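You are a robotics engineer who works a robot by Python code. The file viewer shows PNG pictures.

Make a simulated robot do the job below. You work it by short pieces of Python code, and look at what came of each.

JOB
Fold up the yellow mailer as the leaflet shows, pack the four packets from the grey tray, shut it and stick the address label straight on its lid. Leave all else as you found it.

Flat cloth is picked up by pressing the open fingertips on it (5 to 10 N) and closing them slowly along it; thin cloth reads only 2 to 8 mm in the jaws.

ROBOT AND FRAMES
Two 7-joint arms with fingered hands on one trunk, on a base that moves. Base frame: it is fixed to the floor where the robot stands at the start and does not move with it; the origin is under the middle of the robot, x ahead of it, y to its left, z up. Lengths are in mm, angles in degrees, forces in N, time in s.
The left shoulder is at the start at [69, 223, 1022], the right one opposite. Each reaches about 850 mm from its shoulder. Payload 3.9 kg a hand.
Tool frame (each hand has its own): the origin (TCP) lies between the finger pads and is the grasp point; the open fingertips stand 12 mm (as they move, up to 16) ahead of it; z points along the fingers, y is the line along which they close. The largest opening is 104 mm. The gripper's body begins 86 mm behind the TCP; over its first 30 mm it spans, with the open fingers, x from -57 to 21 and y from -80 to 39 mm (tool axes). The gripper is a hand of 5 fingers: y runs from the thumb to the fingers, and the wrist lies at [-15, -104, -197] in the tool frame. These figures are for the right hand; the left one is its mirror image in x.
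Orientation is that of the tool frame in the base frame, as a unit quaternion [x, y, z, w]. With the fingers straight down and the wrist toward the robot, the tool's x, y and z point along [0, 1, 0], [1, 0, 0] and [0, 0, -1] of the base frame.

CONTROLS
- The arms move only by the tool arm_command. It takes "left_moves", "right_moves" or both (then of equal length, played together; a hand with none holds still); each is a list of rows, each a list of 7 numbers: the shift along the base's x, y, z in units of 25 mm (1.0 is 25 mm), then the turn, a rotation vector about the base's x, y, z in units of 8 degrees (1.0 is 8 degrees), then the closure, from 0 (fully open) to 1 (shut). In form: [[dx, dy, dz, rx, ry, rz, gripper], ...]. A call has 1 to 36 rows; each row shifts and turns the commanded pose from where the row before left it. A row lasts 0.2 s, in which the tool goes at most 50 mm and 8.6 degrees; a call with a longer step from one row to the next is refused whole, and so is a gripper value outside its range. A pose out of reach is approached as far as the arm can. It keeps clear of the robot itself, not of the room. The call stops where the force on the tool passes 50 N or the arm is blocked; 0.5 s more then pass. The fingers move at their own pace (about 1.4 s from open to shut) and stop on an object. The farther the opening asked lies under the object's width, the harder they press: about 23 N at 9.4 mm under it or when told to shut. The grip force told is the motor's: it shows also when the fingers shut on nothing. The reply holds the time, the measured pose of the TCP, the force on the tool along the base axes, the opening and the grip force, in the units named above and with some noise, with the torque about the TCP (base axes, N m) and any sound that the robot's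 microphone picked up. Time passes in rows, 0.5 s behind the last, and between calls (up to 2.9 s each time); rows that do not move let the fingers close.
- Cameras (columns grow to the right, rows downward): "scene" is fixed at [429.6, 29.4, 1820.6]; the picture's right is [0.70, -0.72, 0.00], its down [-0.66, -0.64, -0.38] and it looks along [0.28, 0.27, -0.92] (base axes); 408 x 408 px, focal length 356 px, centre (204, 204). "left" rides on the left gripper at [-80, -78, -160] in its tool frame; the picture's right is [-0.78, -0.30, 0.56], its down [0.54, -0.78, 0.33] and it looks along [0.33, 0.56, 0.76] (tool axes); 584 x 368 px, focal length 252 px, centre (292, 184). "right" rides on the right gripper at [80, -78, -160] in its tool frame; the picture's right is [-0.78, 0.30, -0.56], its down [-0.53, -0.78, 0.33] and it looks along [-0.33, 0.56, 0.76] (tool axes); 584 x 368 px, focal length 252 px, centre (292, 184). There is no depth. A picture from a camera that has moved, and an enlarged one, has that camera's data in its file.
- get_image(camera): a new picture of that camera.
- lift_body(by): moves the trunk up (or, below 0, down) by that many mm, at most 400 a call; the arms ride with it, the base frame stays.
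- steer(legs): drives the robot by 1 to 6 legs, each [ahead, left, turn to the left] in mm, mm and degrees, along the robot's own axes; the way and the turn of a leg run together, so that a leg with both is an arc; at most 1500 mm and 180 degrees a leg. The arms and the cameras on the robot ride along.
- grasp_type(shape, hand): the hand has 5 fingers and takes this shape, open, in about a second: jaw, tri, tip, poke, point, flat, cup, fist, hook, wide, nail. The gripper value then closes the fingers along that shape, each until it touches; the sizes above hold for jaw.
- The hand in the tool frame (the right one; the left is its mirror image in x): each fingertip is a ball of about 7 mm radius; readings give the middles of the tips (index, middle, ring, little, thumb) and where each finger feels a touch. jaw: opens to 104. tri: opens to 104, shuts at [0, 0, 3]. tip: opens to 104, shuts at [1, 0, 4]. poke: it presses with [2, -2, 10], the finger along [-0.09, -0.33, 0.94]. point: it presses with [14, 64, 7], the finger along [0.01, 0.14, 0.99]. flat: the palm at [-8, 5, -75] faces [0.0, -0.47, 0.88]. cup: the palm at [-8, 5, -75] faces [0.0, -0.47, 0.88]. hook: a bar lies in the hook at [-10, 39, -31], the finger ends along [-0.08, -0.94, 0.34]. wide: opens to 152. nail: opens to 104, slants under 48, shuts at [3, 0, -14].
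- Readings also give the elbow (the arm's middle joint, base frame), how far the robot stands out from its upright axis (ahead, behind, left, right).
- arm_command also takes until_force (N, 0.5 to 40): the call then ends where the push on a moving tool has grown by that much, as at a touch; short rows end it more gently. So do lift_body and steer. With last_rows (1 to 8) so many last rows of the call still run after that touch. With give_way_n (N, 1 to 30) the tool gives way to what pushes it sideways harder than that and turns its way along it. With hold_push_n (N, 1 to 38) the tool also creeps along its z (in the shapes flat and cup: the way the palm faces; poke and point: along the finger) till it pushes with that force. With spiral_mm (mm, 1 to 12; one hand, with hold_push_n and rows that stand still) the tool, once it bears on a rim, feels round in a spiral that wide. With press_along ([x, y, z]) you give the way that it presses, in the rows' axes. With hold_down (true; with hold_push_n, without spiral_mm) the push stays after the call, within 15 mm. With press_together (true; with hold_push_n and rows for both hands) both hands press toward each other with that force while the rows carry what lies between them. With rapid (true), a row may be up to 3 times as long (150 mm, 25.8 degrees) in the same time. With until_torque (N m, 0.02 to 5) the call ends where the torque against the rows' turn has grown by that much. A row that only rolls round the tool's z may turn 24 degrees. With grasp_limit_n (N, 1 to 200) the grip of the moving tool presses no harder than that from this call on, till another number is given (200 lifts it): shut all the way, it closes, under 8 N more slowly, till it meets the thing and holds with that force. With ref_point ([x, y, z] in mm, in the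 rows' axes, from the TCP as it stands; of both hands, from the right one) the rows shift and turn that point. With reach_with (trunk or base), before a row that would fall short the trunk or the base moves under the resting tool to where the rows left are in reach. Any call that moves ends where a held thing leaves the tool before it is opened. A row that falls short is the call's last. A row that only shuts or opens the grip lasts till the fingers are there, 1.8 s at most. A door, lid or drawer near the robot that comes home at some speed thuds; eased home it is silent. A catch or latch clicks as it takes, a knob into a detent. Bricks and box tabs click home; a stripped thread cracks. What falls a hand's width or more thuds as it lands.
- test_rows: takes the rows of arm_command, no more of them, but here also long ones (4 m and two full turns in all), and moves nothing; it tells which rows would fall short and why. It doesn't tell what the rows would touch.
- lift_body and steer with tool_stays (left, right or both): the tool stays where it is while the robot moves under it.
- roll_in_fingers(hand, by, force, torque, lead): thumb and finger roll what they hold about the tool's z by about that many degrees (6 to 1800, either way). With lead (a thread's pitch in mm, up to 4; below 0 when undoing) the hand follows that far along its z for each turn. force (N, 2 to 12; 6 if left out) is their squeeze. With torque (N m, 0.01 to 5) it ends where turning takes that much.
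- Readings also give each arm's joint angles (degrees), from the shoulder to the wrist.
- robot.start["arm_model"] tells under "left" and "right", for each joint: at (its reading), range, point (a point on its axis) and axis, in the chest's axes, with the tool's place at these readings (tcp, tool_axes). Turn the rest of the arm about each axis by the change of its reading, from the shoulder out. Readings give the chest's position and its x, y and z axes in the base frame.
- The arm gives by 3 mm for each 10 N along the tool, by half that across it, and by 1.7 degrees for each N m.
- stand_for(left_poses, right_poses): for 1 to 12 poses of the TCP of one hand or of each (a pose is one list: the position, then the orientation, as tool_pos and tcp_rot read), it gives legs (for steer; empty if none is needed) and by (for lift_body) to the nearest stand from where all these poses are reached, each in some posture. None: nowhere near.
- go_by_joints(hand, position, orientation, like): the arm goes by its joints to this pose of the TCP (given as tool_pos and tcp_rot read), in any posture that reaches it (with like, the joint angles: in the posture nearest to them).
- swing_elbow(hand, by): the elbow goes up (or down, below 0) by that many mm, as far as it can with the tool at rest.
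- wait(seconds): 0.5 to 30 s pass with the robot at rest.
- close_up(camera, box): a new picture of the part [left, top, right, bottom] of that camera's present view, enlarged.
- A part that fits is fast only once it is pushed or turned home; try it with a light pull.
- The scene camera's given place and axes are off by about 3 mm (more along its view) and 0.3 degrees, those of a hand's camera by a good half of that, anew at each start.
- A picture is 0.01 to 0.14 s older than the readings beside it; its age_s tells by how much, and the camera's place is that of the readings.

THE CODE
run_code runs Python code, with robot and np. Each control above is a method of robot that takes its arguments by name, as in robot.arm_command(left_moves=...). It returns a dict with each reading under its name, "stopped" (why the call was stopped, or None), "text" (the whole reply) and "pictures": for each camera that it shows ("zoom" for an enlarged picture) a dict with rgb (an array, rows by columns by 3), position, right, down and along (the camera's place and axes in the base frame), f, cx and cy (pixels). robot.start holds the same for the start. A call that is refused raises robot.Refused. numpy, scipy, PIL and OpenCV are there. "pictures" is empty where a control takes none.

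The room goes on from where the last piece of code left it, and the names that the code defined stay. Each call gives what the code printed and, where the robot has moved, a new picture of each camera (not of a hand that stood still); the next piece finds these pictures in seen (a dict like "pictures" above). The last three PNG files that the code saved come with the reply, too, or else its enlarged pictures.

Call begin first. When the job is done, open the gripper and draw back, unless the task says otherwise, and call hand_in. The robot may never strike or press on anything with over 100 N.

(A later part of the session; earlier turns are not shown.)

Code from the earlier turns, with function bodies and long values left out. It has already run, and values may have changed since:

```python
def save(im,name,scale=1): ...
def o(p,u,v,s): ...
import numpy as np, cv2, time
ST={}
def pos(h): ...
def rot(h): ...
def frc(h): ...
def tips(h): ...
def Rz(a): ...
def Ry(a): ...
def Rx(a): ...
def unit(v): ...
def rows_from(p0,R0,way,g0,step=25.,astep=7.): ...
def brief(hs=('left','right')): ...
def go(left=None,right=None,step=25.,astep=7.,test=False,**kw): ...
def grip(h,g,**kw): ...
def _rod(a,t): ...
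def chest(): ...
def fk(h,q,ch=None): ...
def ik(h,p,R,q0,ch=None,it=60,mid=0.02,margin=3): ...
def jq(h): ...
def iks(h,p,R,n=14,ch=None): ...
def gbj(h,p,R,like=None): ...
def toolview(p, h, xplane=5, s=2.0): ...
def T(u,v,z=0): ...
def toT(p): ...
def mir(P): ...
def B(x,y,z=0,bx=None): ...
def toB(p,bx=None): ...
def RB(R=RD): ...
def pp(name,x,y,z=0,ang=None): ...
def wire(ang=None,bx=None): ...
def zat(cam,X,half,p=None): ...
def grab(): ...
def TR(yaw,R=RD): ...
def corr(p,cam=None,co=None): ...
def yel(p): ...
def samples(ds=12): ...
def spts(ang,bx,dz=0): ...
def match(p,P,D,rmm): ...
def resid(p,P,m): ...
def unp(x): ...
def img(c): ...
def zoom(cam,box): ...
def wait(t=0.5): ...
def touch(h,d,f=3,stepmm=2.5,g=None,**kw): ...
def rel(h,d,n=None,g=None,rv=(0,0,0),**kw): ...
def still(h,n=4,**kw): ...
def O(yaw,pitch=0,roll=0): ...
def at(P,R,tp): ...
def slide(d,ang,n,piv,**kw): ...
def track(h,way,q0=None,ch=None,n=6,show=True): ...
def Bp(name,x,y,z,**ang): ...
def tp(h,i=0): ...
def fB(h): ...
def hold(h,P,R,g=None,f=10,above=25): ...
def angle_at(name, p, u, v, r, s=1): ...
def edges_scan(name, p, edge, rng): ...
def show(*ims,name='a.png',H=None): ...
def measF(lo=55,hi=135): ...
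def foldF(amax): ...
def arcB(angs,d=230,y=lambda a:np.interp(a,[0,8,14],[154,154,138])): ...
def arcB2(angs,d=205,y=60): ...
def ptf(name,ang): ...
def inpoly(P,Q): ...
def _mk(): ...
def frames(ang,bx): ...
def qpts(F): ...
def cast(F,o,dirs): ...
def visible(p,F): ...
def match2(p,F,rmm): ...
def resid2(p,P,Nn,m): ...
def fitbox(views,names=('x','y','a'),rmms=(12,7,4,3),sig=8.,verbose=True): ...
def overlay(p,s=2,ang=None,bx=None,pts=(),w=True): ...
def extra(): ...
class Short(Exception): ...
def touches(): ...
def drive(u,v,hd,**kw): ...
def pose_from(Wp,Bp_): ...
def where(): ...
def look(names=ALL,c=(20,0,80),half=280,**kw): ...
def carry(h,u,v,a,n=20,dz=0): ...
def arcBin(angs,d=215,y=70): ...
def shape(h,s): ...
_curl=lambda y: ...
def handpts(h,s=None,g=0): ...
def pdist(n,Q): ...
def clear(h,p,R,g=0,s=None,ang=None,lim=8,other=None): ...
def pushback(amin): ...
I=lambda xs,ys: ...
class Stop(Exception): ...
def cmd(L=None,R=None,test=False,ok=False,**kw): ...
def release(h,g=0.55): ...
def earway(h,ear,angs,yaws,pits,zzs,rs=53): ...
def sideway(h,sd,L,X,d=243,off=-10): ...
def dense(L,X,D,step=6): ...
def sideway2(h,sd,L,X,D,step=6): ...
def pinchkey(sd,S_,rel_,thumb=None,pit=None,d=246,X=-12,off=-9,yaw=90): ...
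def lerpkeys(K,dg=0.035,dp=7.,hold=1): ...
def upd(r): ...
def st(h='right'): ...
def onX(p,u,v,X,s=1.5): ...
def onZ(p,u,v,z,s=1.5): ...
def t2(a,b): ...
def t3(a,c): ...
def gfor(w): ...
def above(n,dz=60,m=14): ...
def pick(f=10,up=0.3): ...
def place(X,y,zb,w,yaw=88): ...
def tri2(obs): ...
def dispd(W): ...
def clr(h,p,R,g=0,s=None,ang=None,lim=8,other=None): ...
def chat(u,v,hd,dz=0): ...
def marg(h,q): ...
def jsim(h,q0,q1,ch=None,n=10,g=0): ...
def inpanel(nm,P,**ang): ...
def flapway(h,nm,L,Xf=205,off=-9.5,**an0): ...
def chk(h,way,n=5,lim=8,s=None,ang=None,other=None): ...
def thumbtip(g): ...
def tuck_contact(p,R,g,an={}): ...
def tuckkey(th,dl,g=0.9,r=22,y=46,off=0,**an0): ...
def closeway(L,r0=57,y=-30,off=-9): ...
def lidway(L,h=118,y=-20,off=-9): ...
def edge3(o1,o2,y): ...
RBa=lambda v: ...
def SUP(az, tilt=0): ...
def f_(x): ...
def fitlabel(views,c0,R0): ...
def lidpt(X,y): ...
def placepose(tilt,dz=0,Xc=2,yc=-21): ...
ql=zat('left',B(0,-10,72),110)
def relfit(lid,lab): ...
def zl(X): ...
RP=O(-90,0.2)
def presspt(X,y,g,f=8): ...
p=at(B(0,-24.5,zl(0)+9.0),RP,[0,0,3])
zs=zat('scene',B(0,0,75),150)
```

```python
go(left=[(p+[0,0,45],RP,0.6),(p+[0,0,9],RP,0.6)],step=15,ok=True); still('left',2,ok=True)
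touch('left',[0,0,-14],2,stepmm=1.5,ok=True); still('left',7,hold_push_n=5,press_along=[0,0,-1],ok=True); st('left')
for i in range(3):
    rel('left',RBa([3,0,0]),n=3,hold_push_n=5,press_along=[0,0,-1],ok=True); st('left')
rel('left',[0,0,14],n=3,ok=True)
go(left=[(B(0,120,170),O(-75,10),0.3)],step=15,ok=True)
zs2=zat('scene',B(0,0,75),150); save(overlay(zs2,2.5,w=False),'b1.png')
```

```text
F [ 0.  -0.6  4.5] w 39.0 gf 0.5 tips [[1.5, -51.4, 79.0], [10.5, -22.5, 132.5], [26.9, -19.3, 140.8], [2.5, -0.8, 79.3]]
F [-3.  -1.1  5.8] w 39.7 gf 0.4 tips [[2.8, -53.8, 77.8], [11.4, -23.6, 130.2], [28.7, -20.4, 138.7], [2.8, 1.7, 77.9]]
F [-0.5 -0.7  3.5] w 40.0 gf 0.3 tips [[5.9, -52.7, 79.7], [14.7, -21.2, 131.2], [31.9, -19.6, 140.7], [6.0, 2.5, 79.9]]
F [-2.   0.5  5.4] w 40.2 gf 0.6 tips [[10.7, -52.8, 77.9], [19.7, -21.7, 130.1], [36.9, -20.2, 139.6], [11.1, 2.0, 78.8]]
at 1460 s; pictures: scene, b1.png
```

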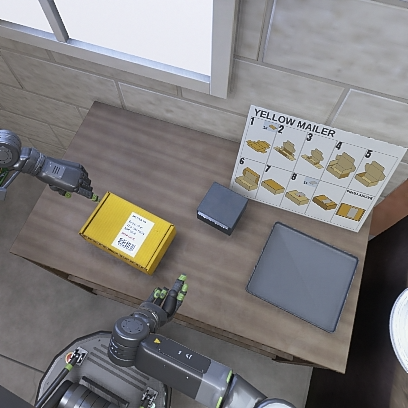

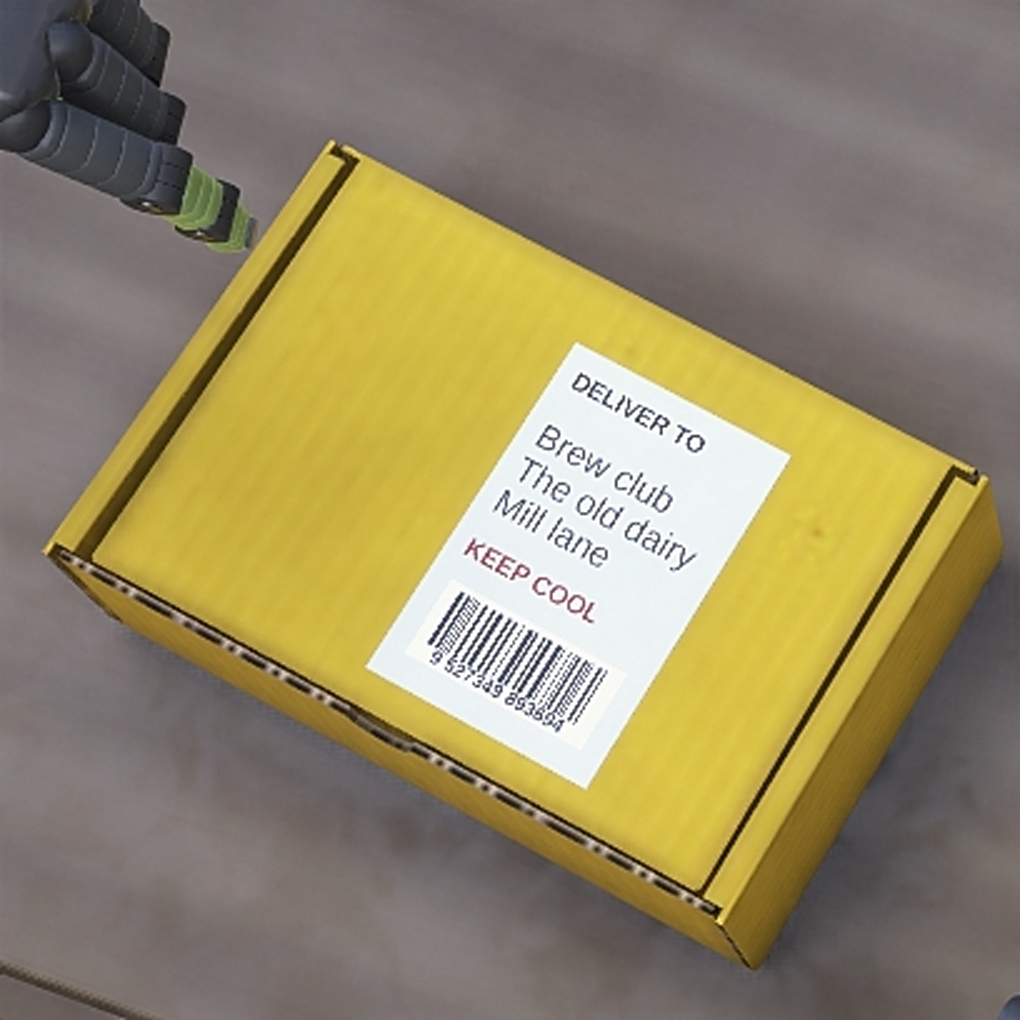

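```python
go(left=[(p+[0,0,45],RP,0.75),(p+[0,0,9],RP,0.75)],step=15,ok=True); still('left',2,ok=True)
touch('left',[0,0,-14],2,stepmm=1.5,ok=True); still('left',12,hold_push_n=13,press_along=[0,0,-1],ok=True); st('left')
rel('left',[0,0,16],n=4,ok=True)
go(left=[(B(0,60,150),O(-80,5),0.5)],step=15,ok=True)
go(left=[(B(-60,230,220),O(-60,10),0.0)],right=[(B(-60,-300,240),None,0.0)],step=15)
wait(10)
zs2=zat('scene',B(0,0,60),160); sc=img('scene'); s0=robot.start['pictures']['scene']['rgb']
save(overlay(zs2,2,w=False),'b1.png'); save(np.hstack([cv2.resize(np.ascontiguousarray(x),None,fx=2,fy=2,interpolation=cv2.INTER_CUBIC) for x in (s0,sc['rgb'])]),'b2.png')
ql=zat('left',B(0,0,50),150); save(overlay(ql,1.8,w=False),'b3.png')
```

```text
F [-0.7  3.  13.4] w 24.6 gf 0.4 tips [[-0.0, -40.1, 77.6], [10.3, -20.7, 129.3], [25.1, -17.3, 137.2], [0.2, -5.2, 78.4]]
at 1487 s; pictures: scene, right, left, b1.png, b2.png, b3.png
```

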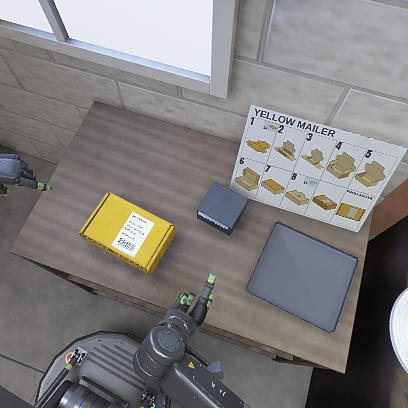

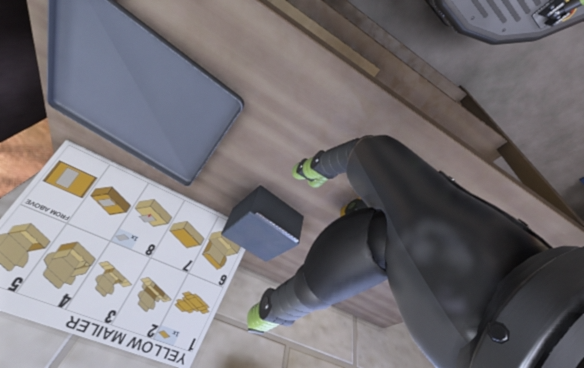

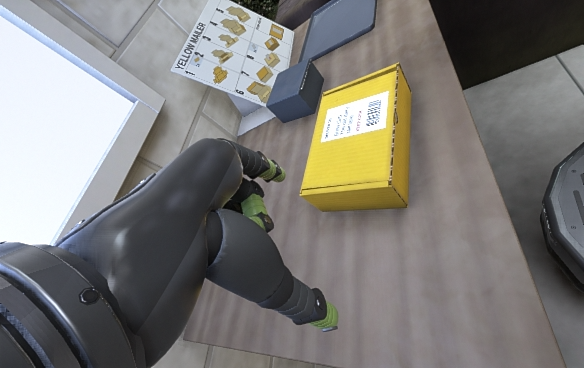

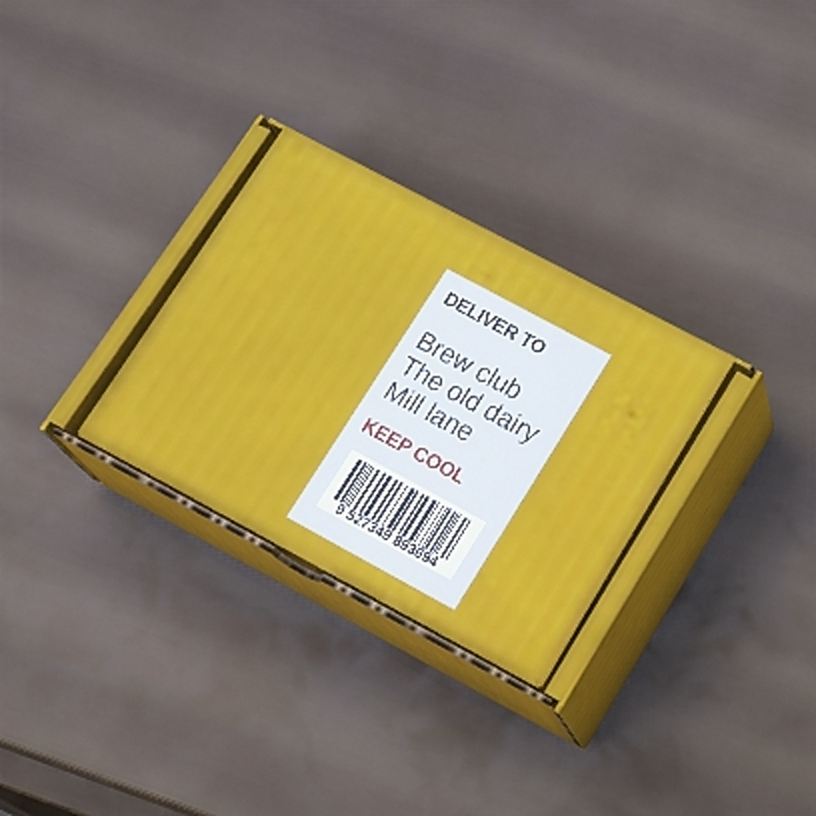

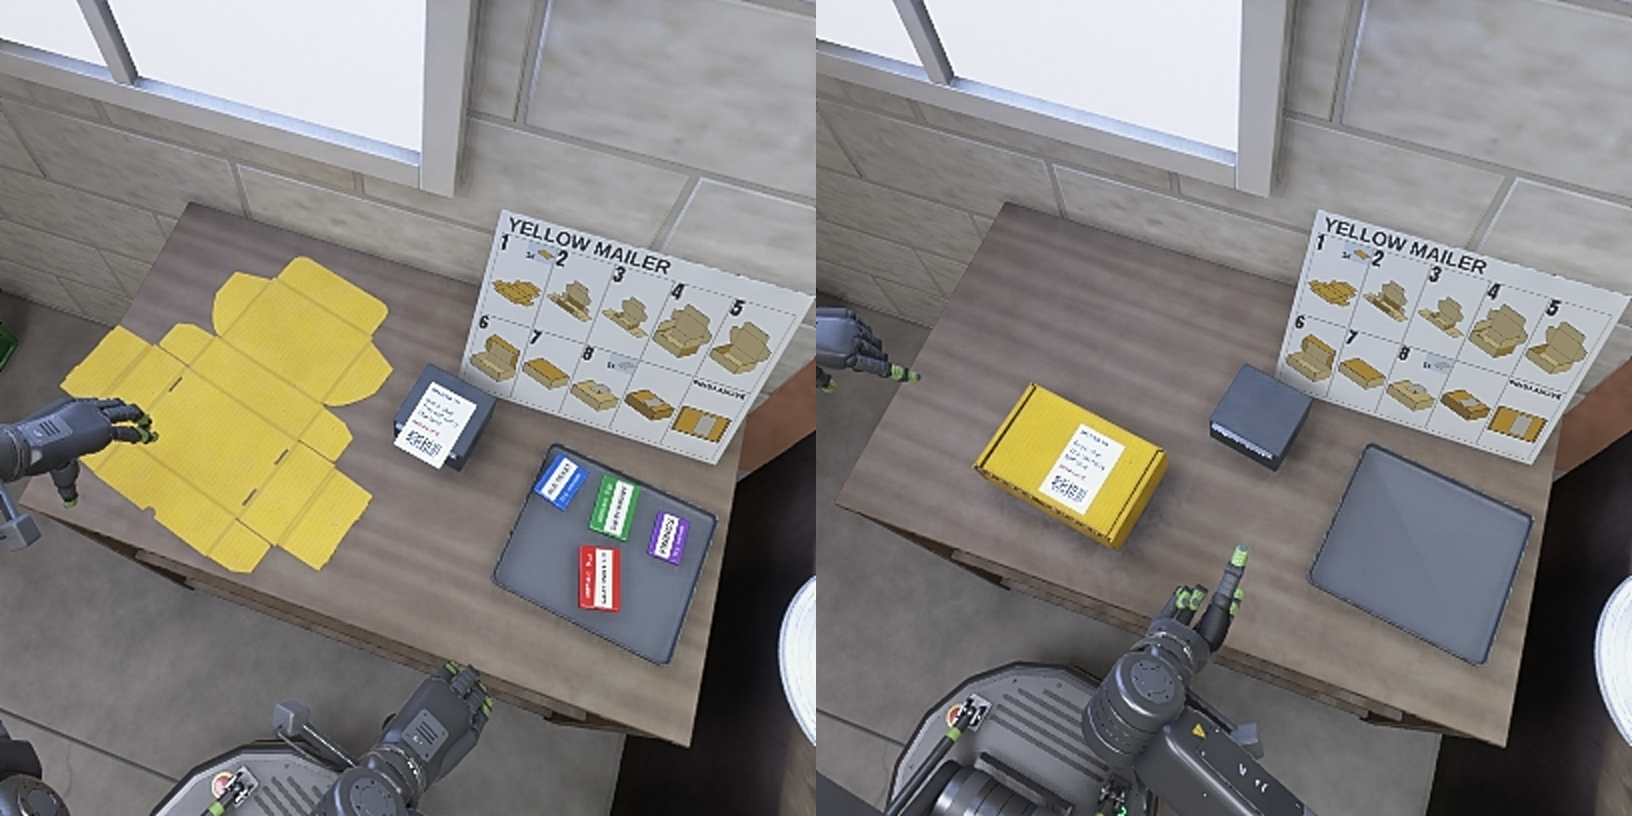

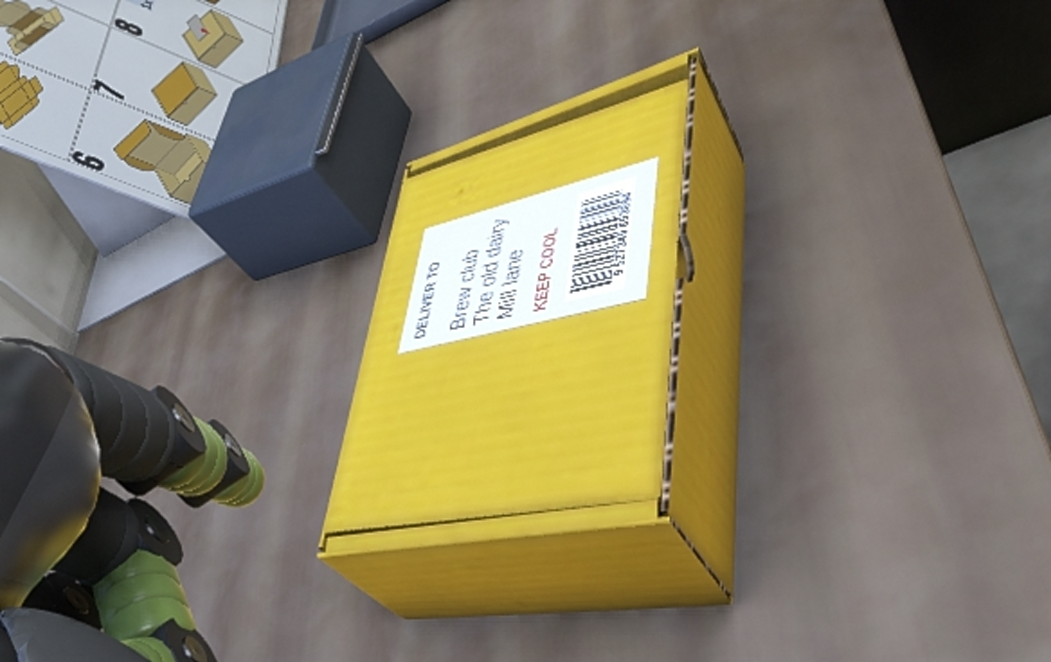

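```python
drive(-465,-330,-7.8); wait(3); brief()
zs2=zat('scene',B(0,0,60),200); save(overlay(zs2,1.6,w=False),'b1.png')
```

```text
robot at [-464.9 -326.9] -7.8
left p [304.5 580.7 981.9] F [-0.4  0.  -0.4] T [0.01, 0.02, 0.01] w 93.4 gf 0.0 J [ 53  62 -23  99 101 -81 -34]
right p [ 449.9   69.7 1000. ] F [ 0.3 -0.6 -0.3] T [-0.01, -0.01, -0.05] w 102.5 gf 0.0 J [ 103   61  -89  138   60  -85 -102]
at 1494 s; pictures: scene, right, left, b1.png
```

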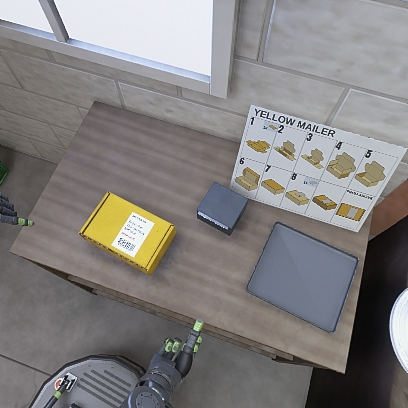

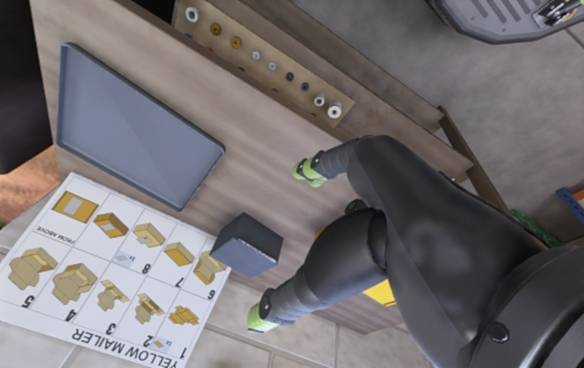

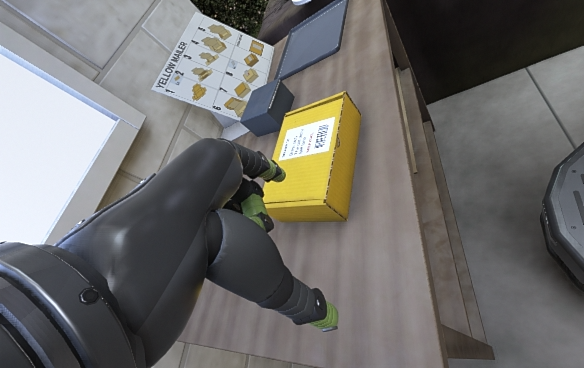

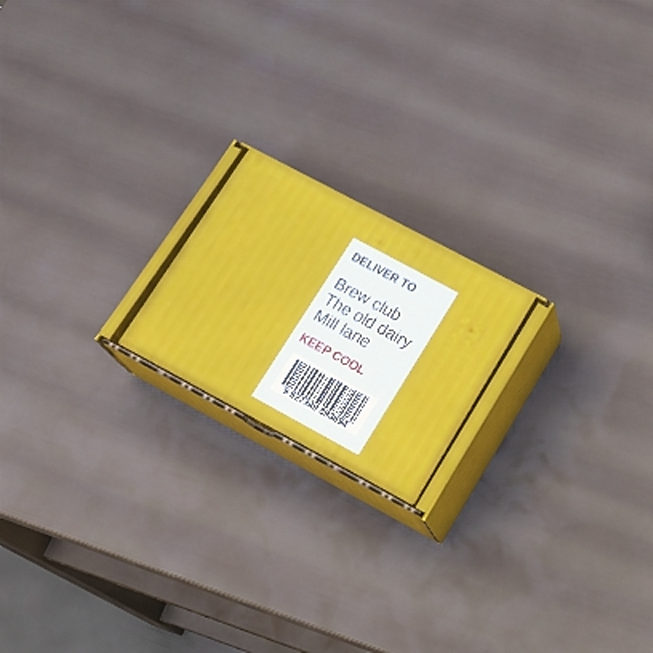

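Request:
hand_in()

```text
Handed in.
```

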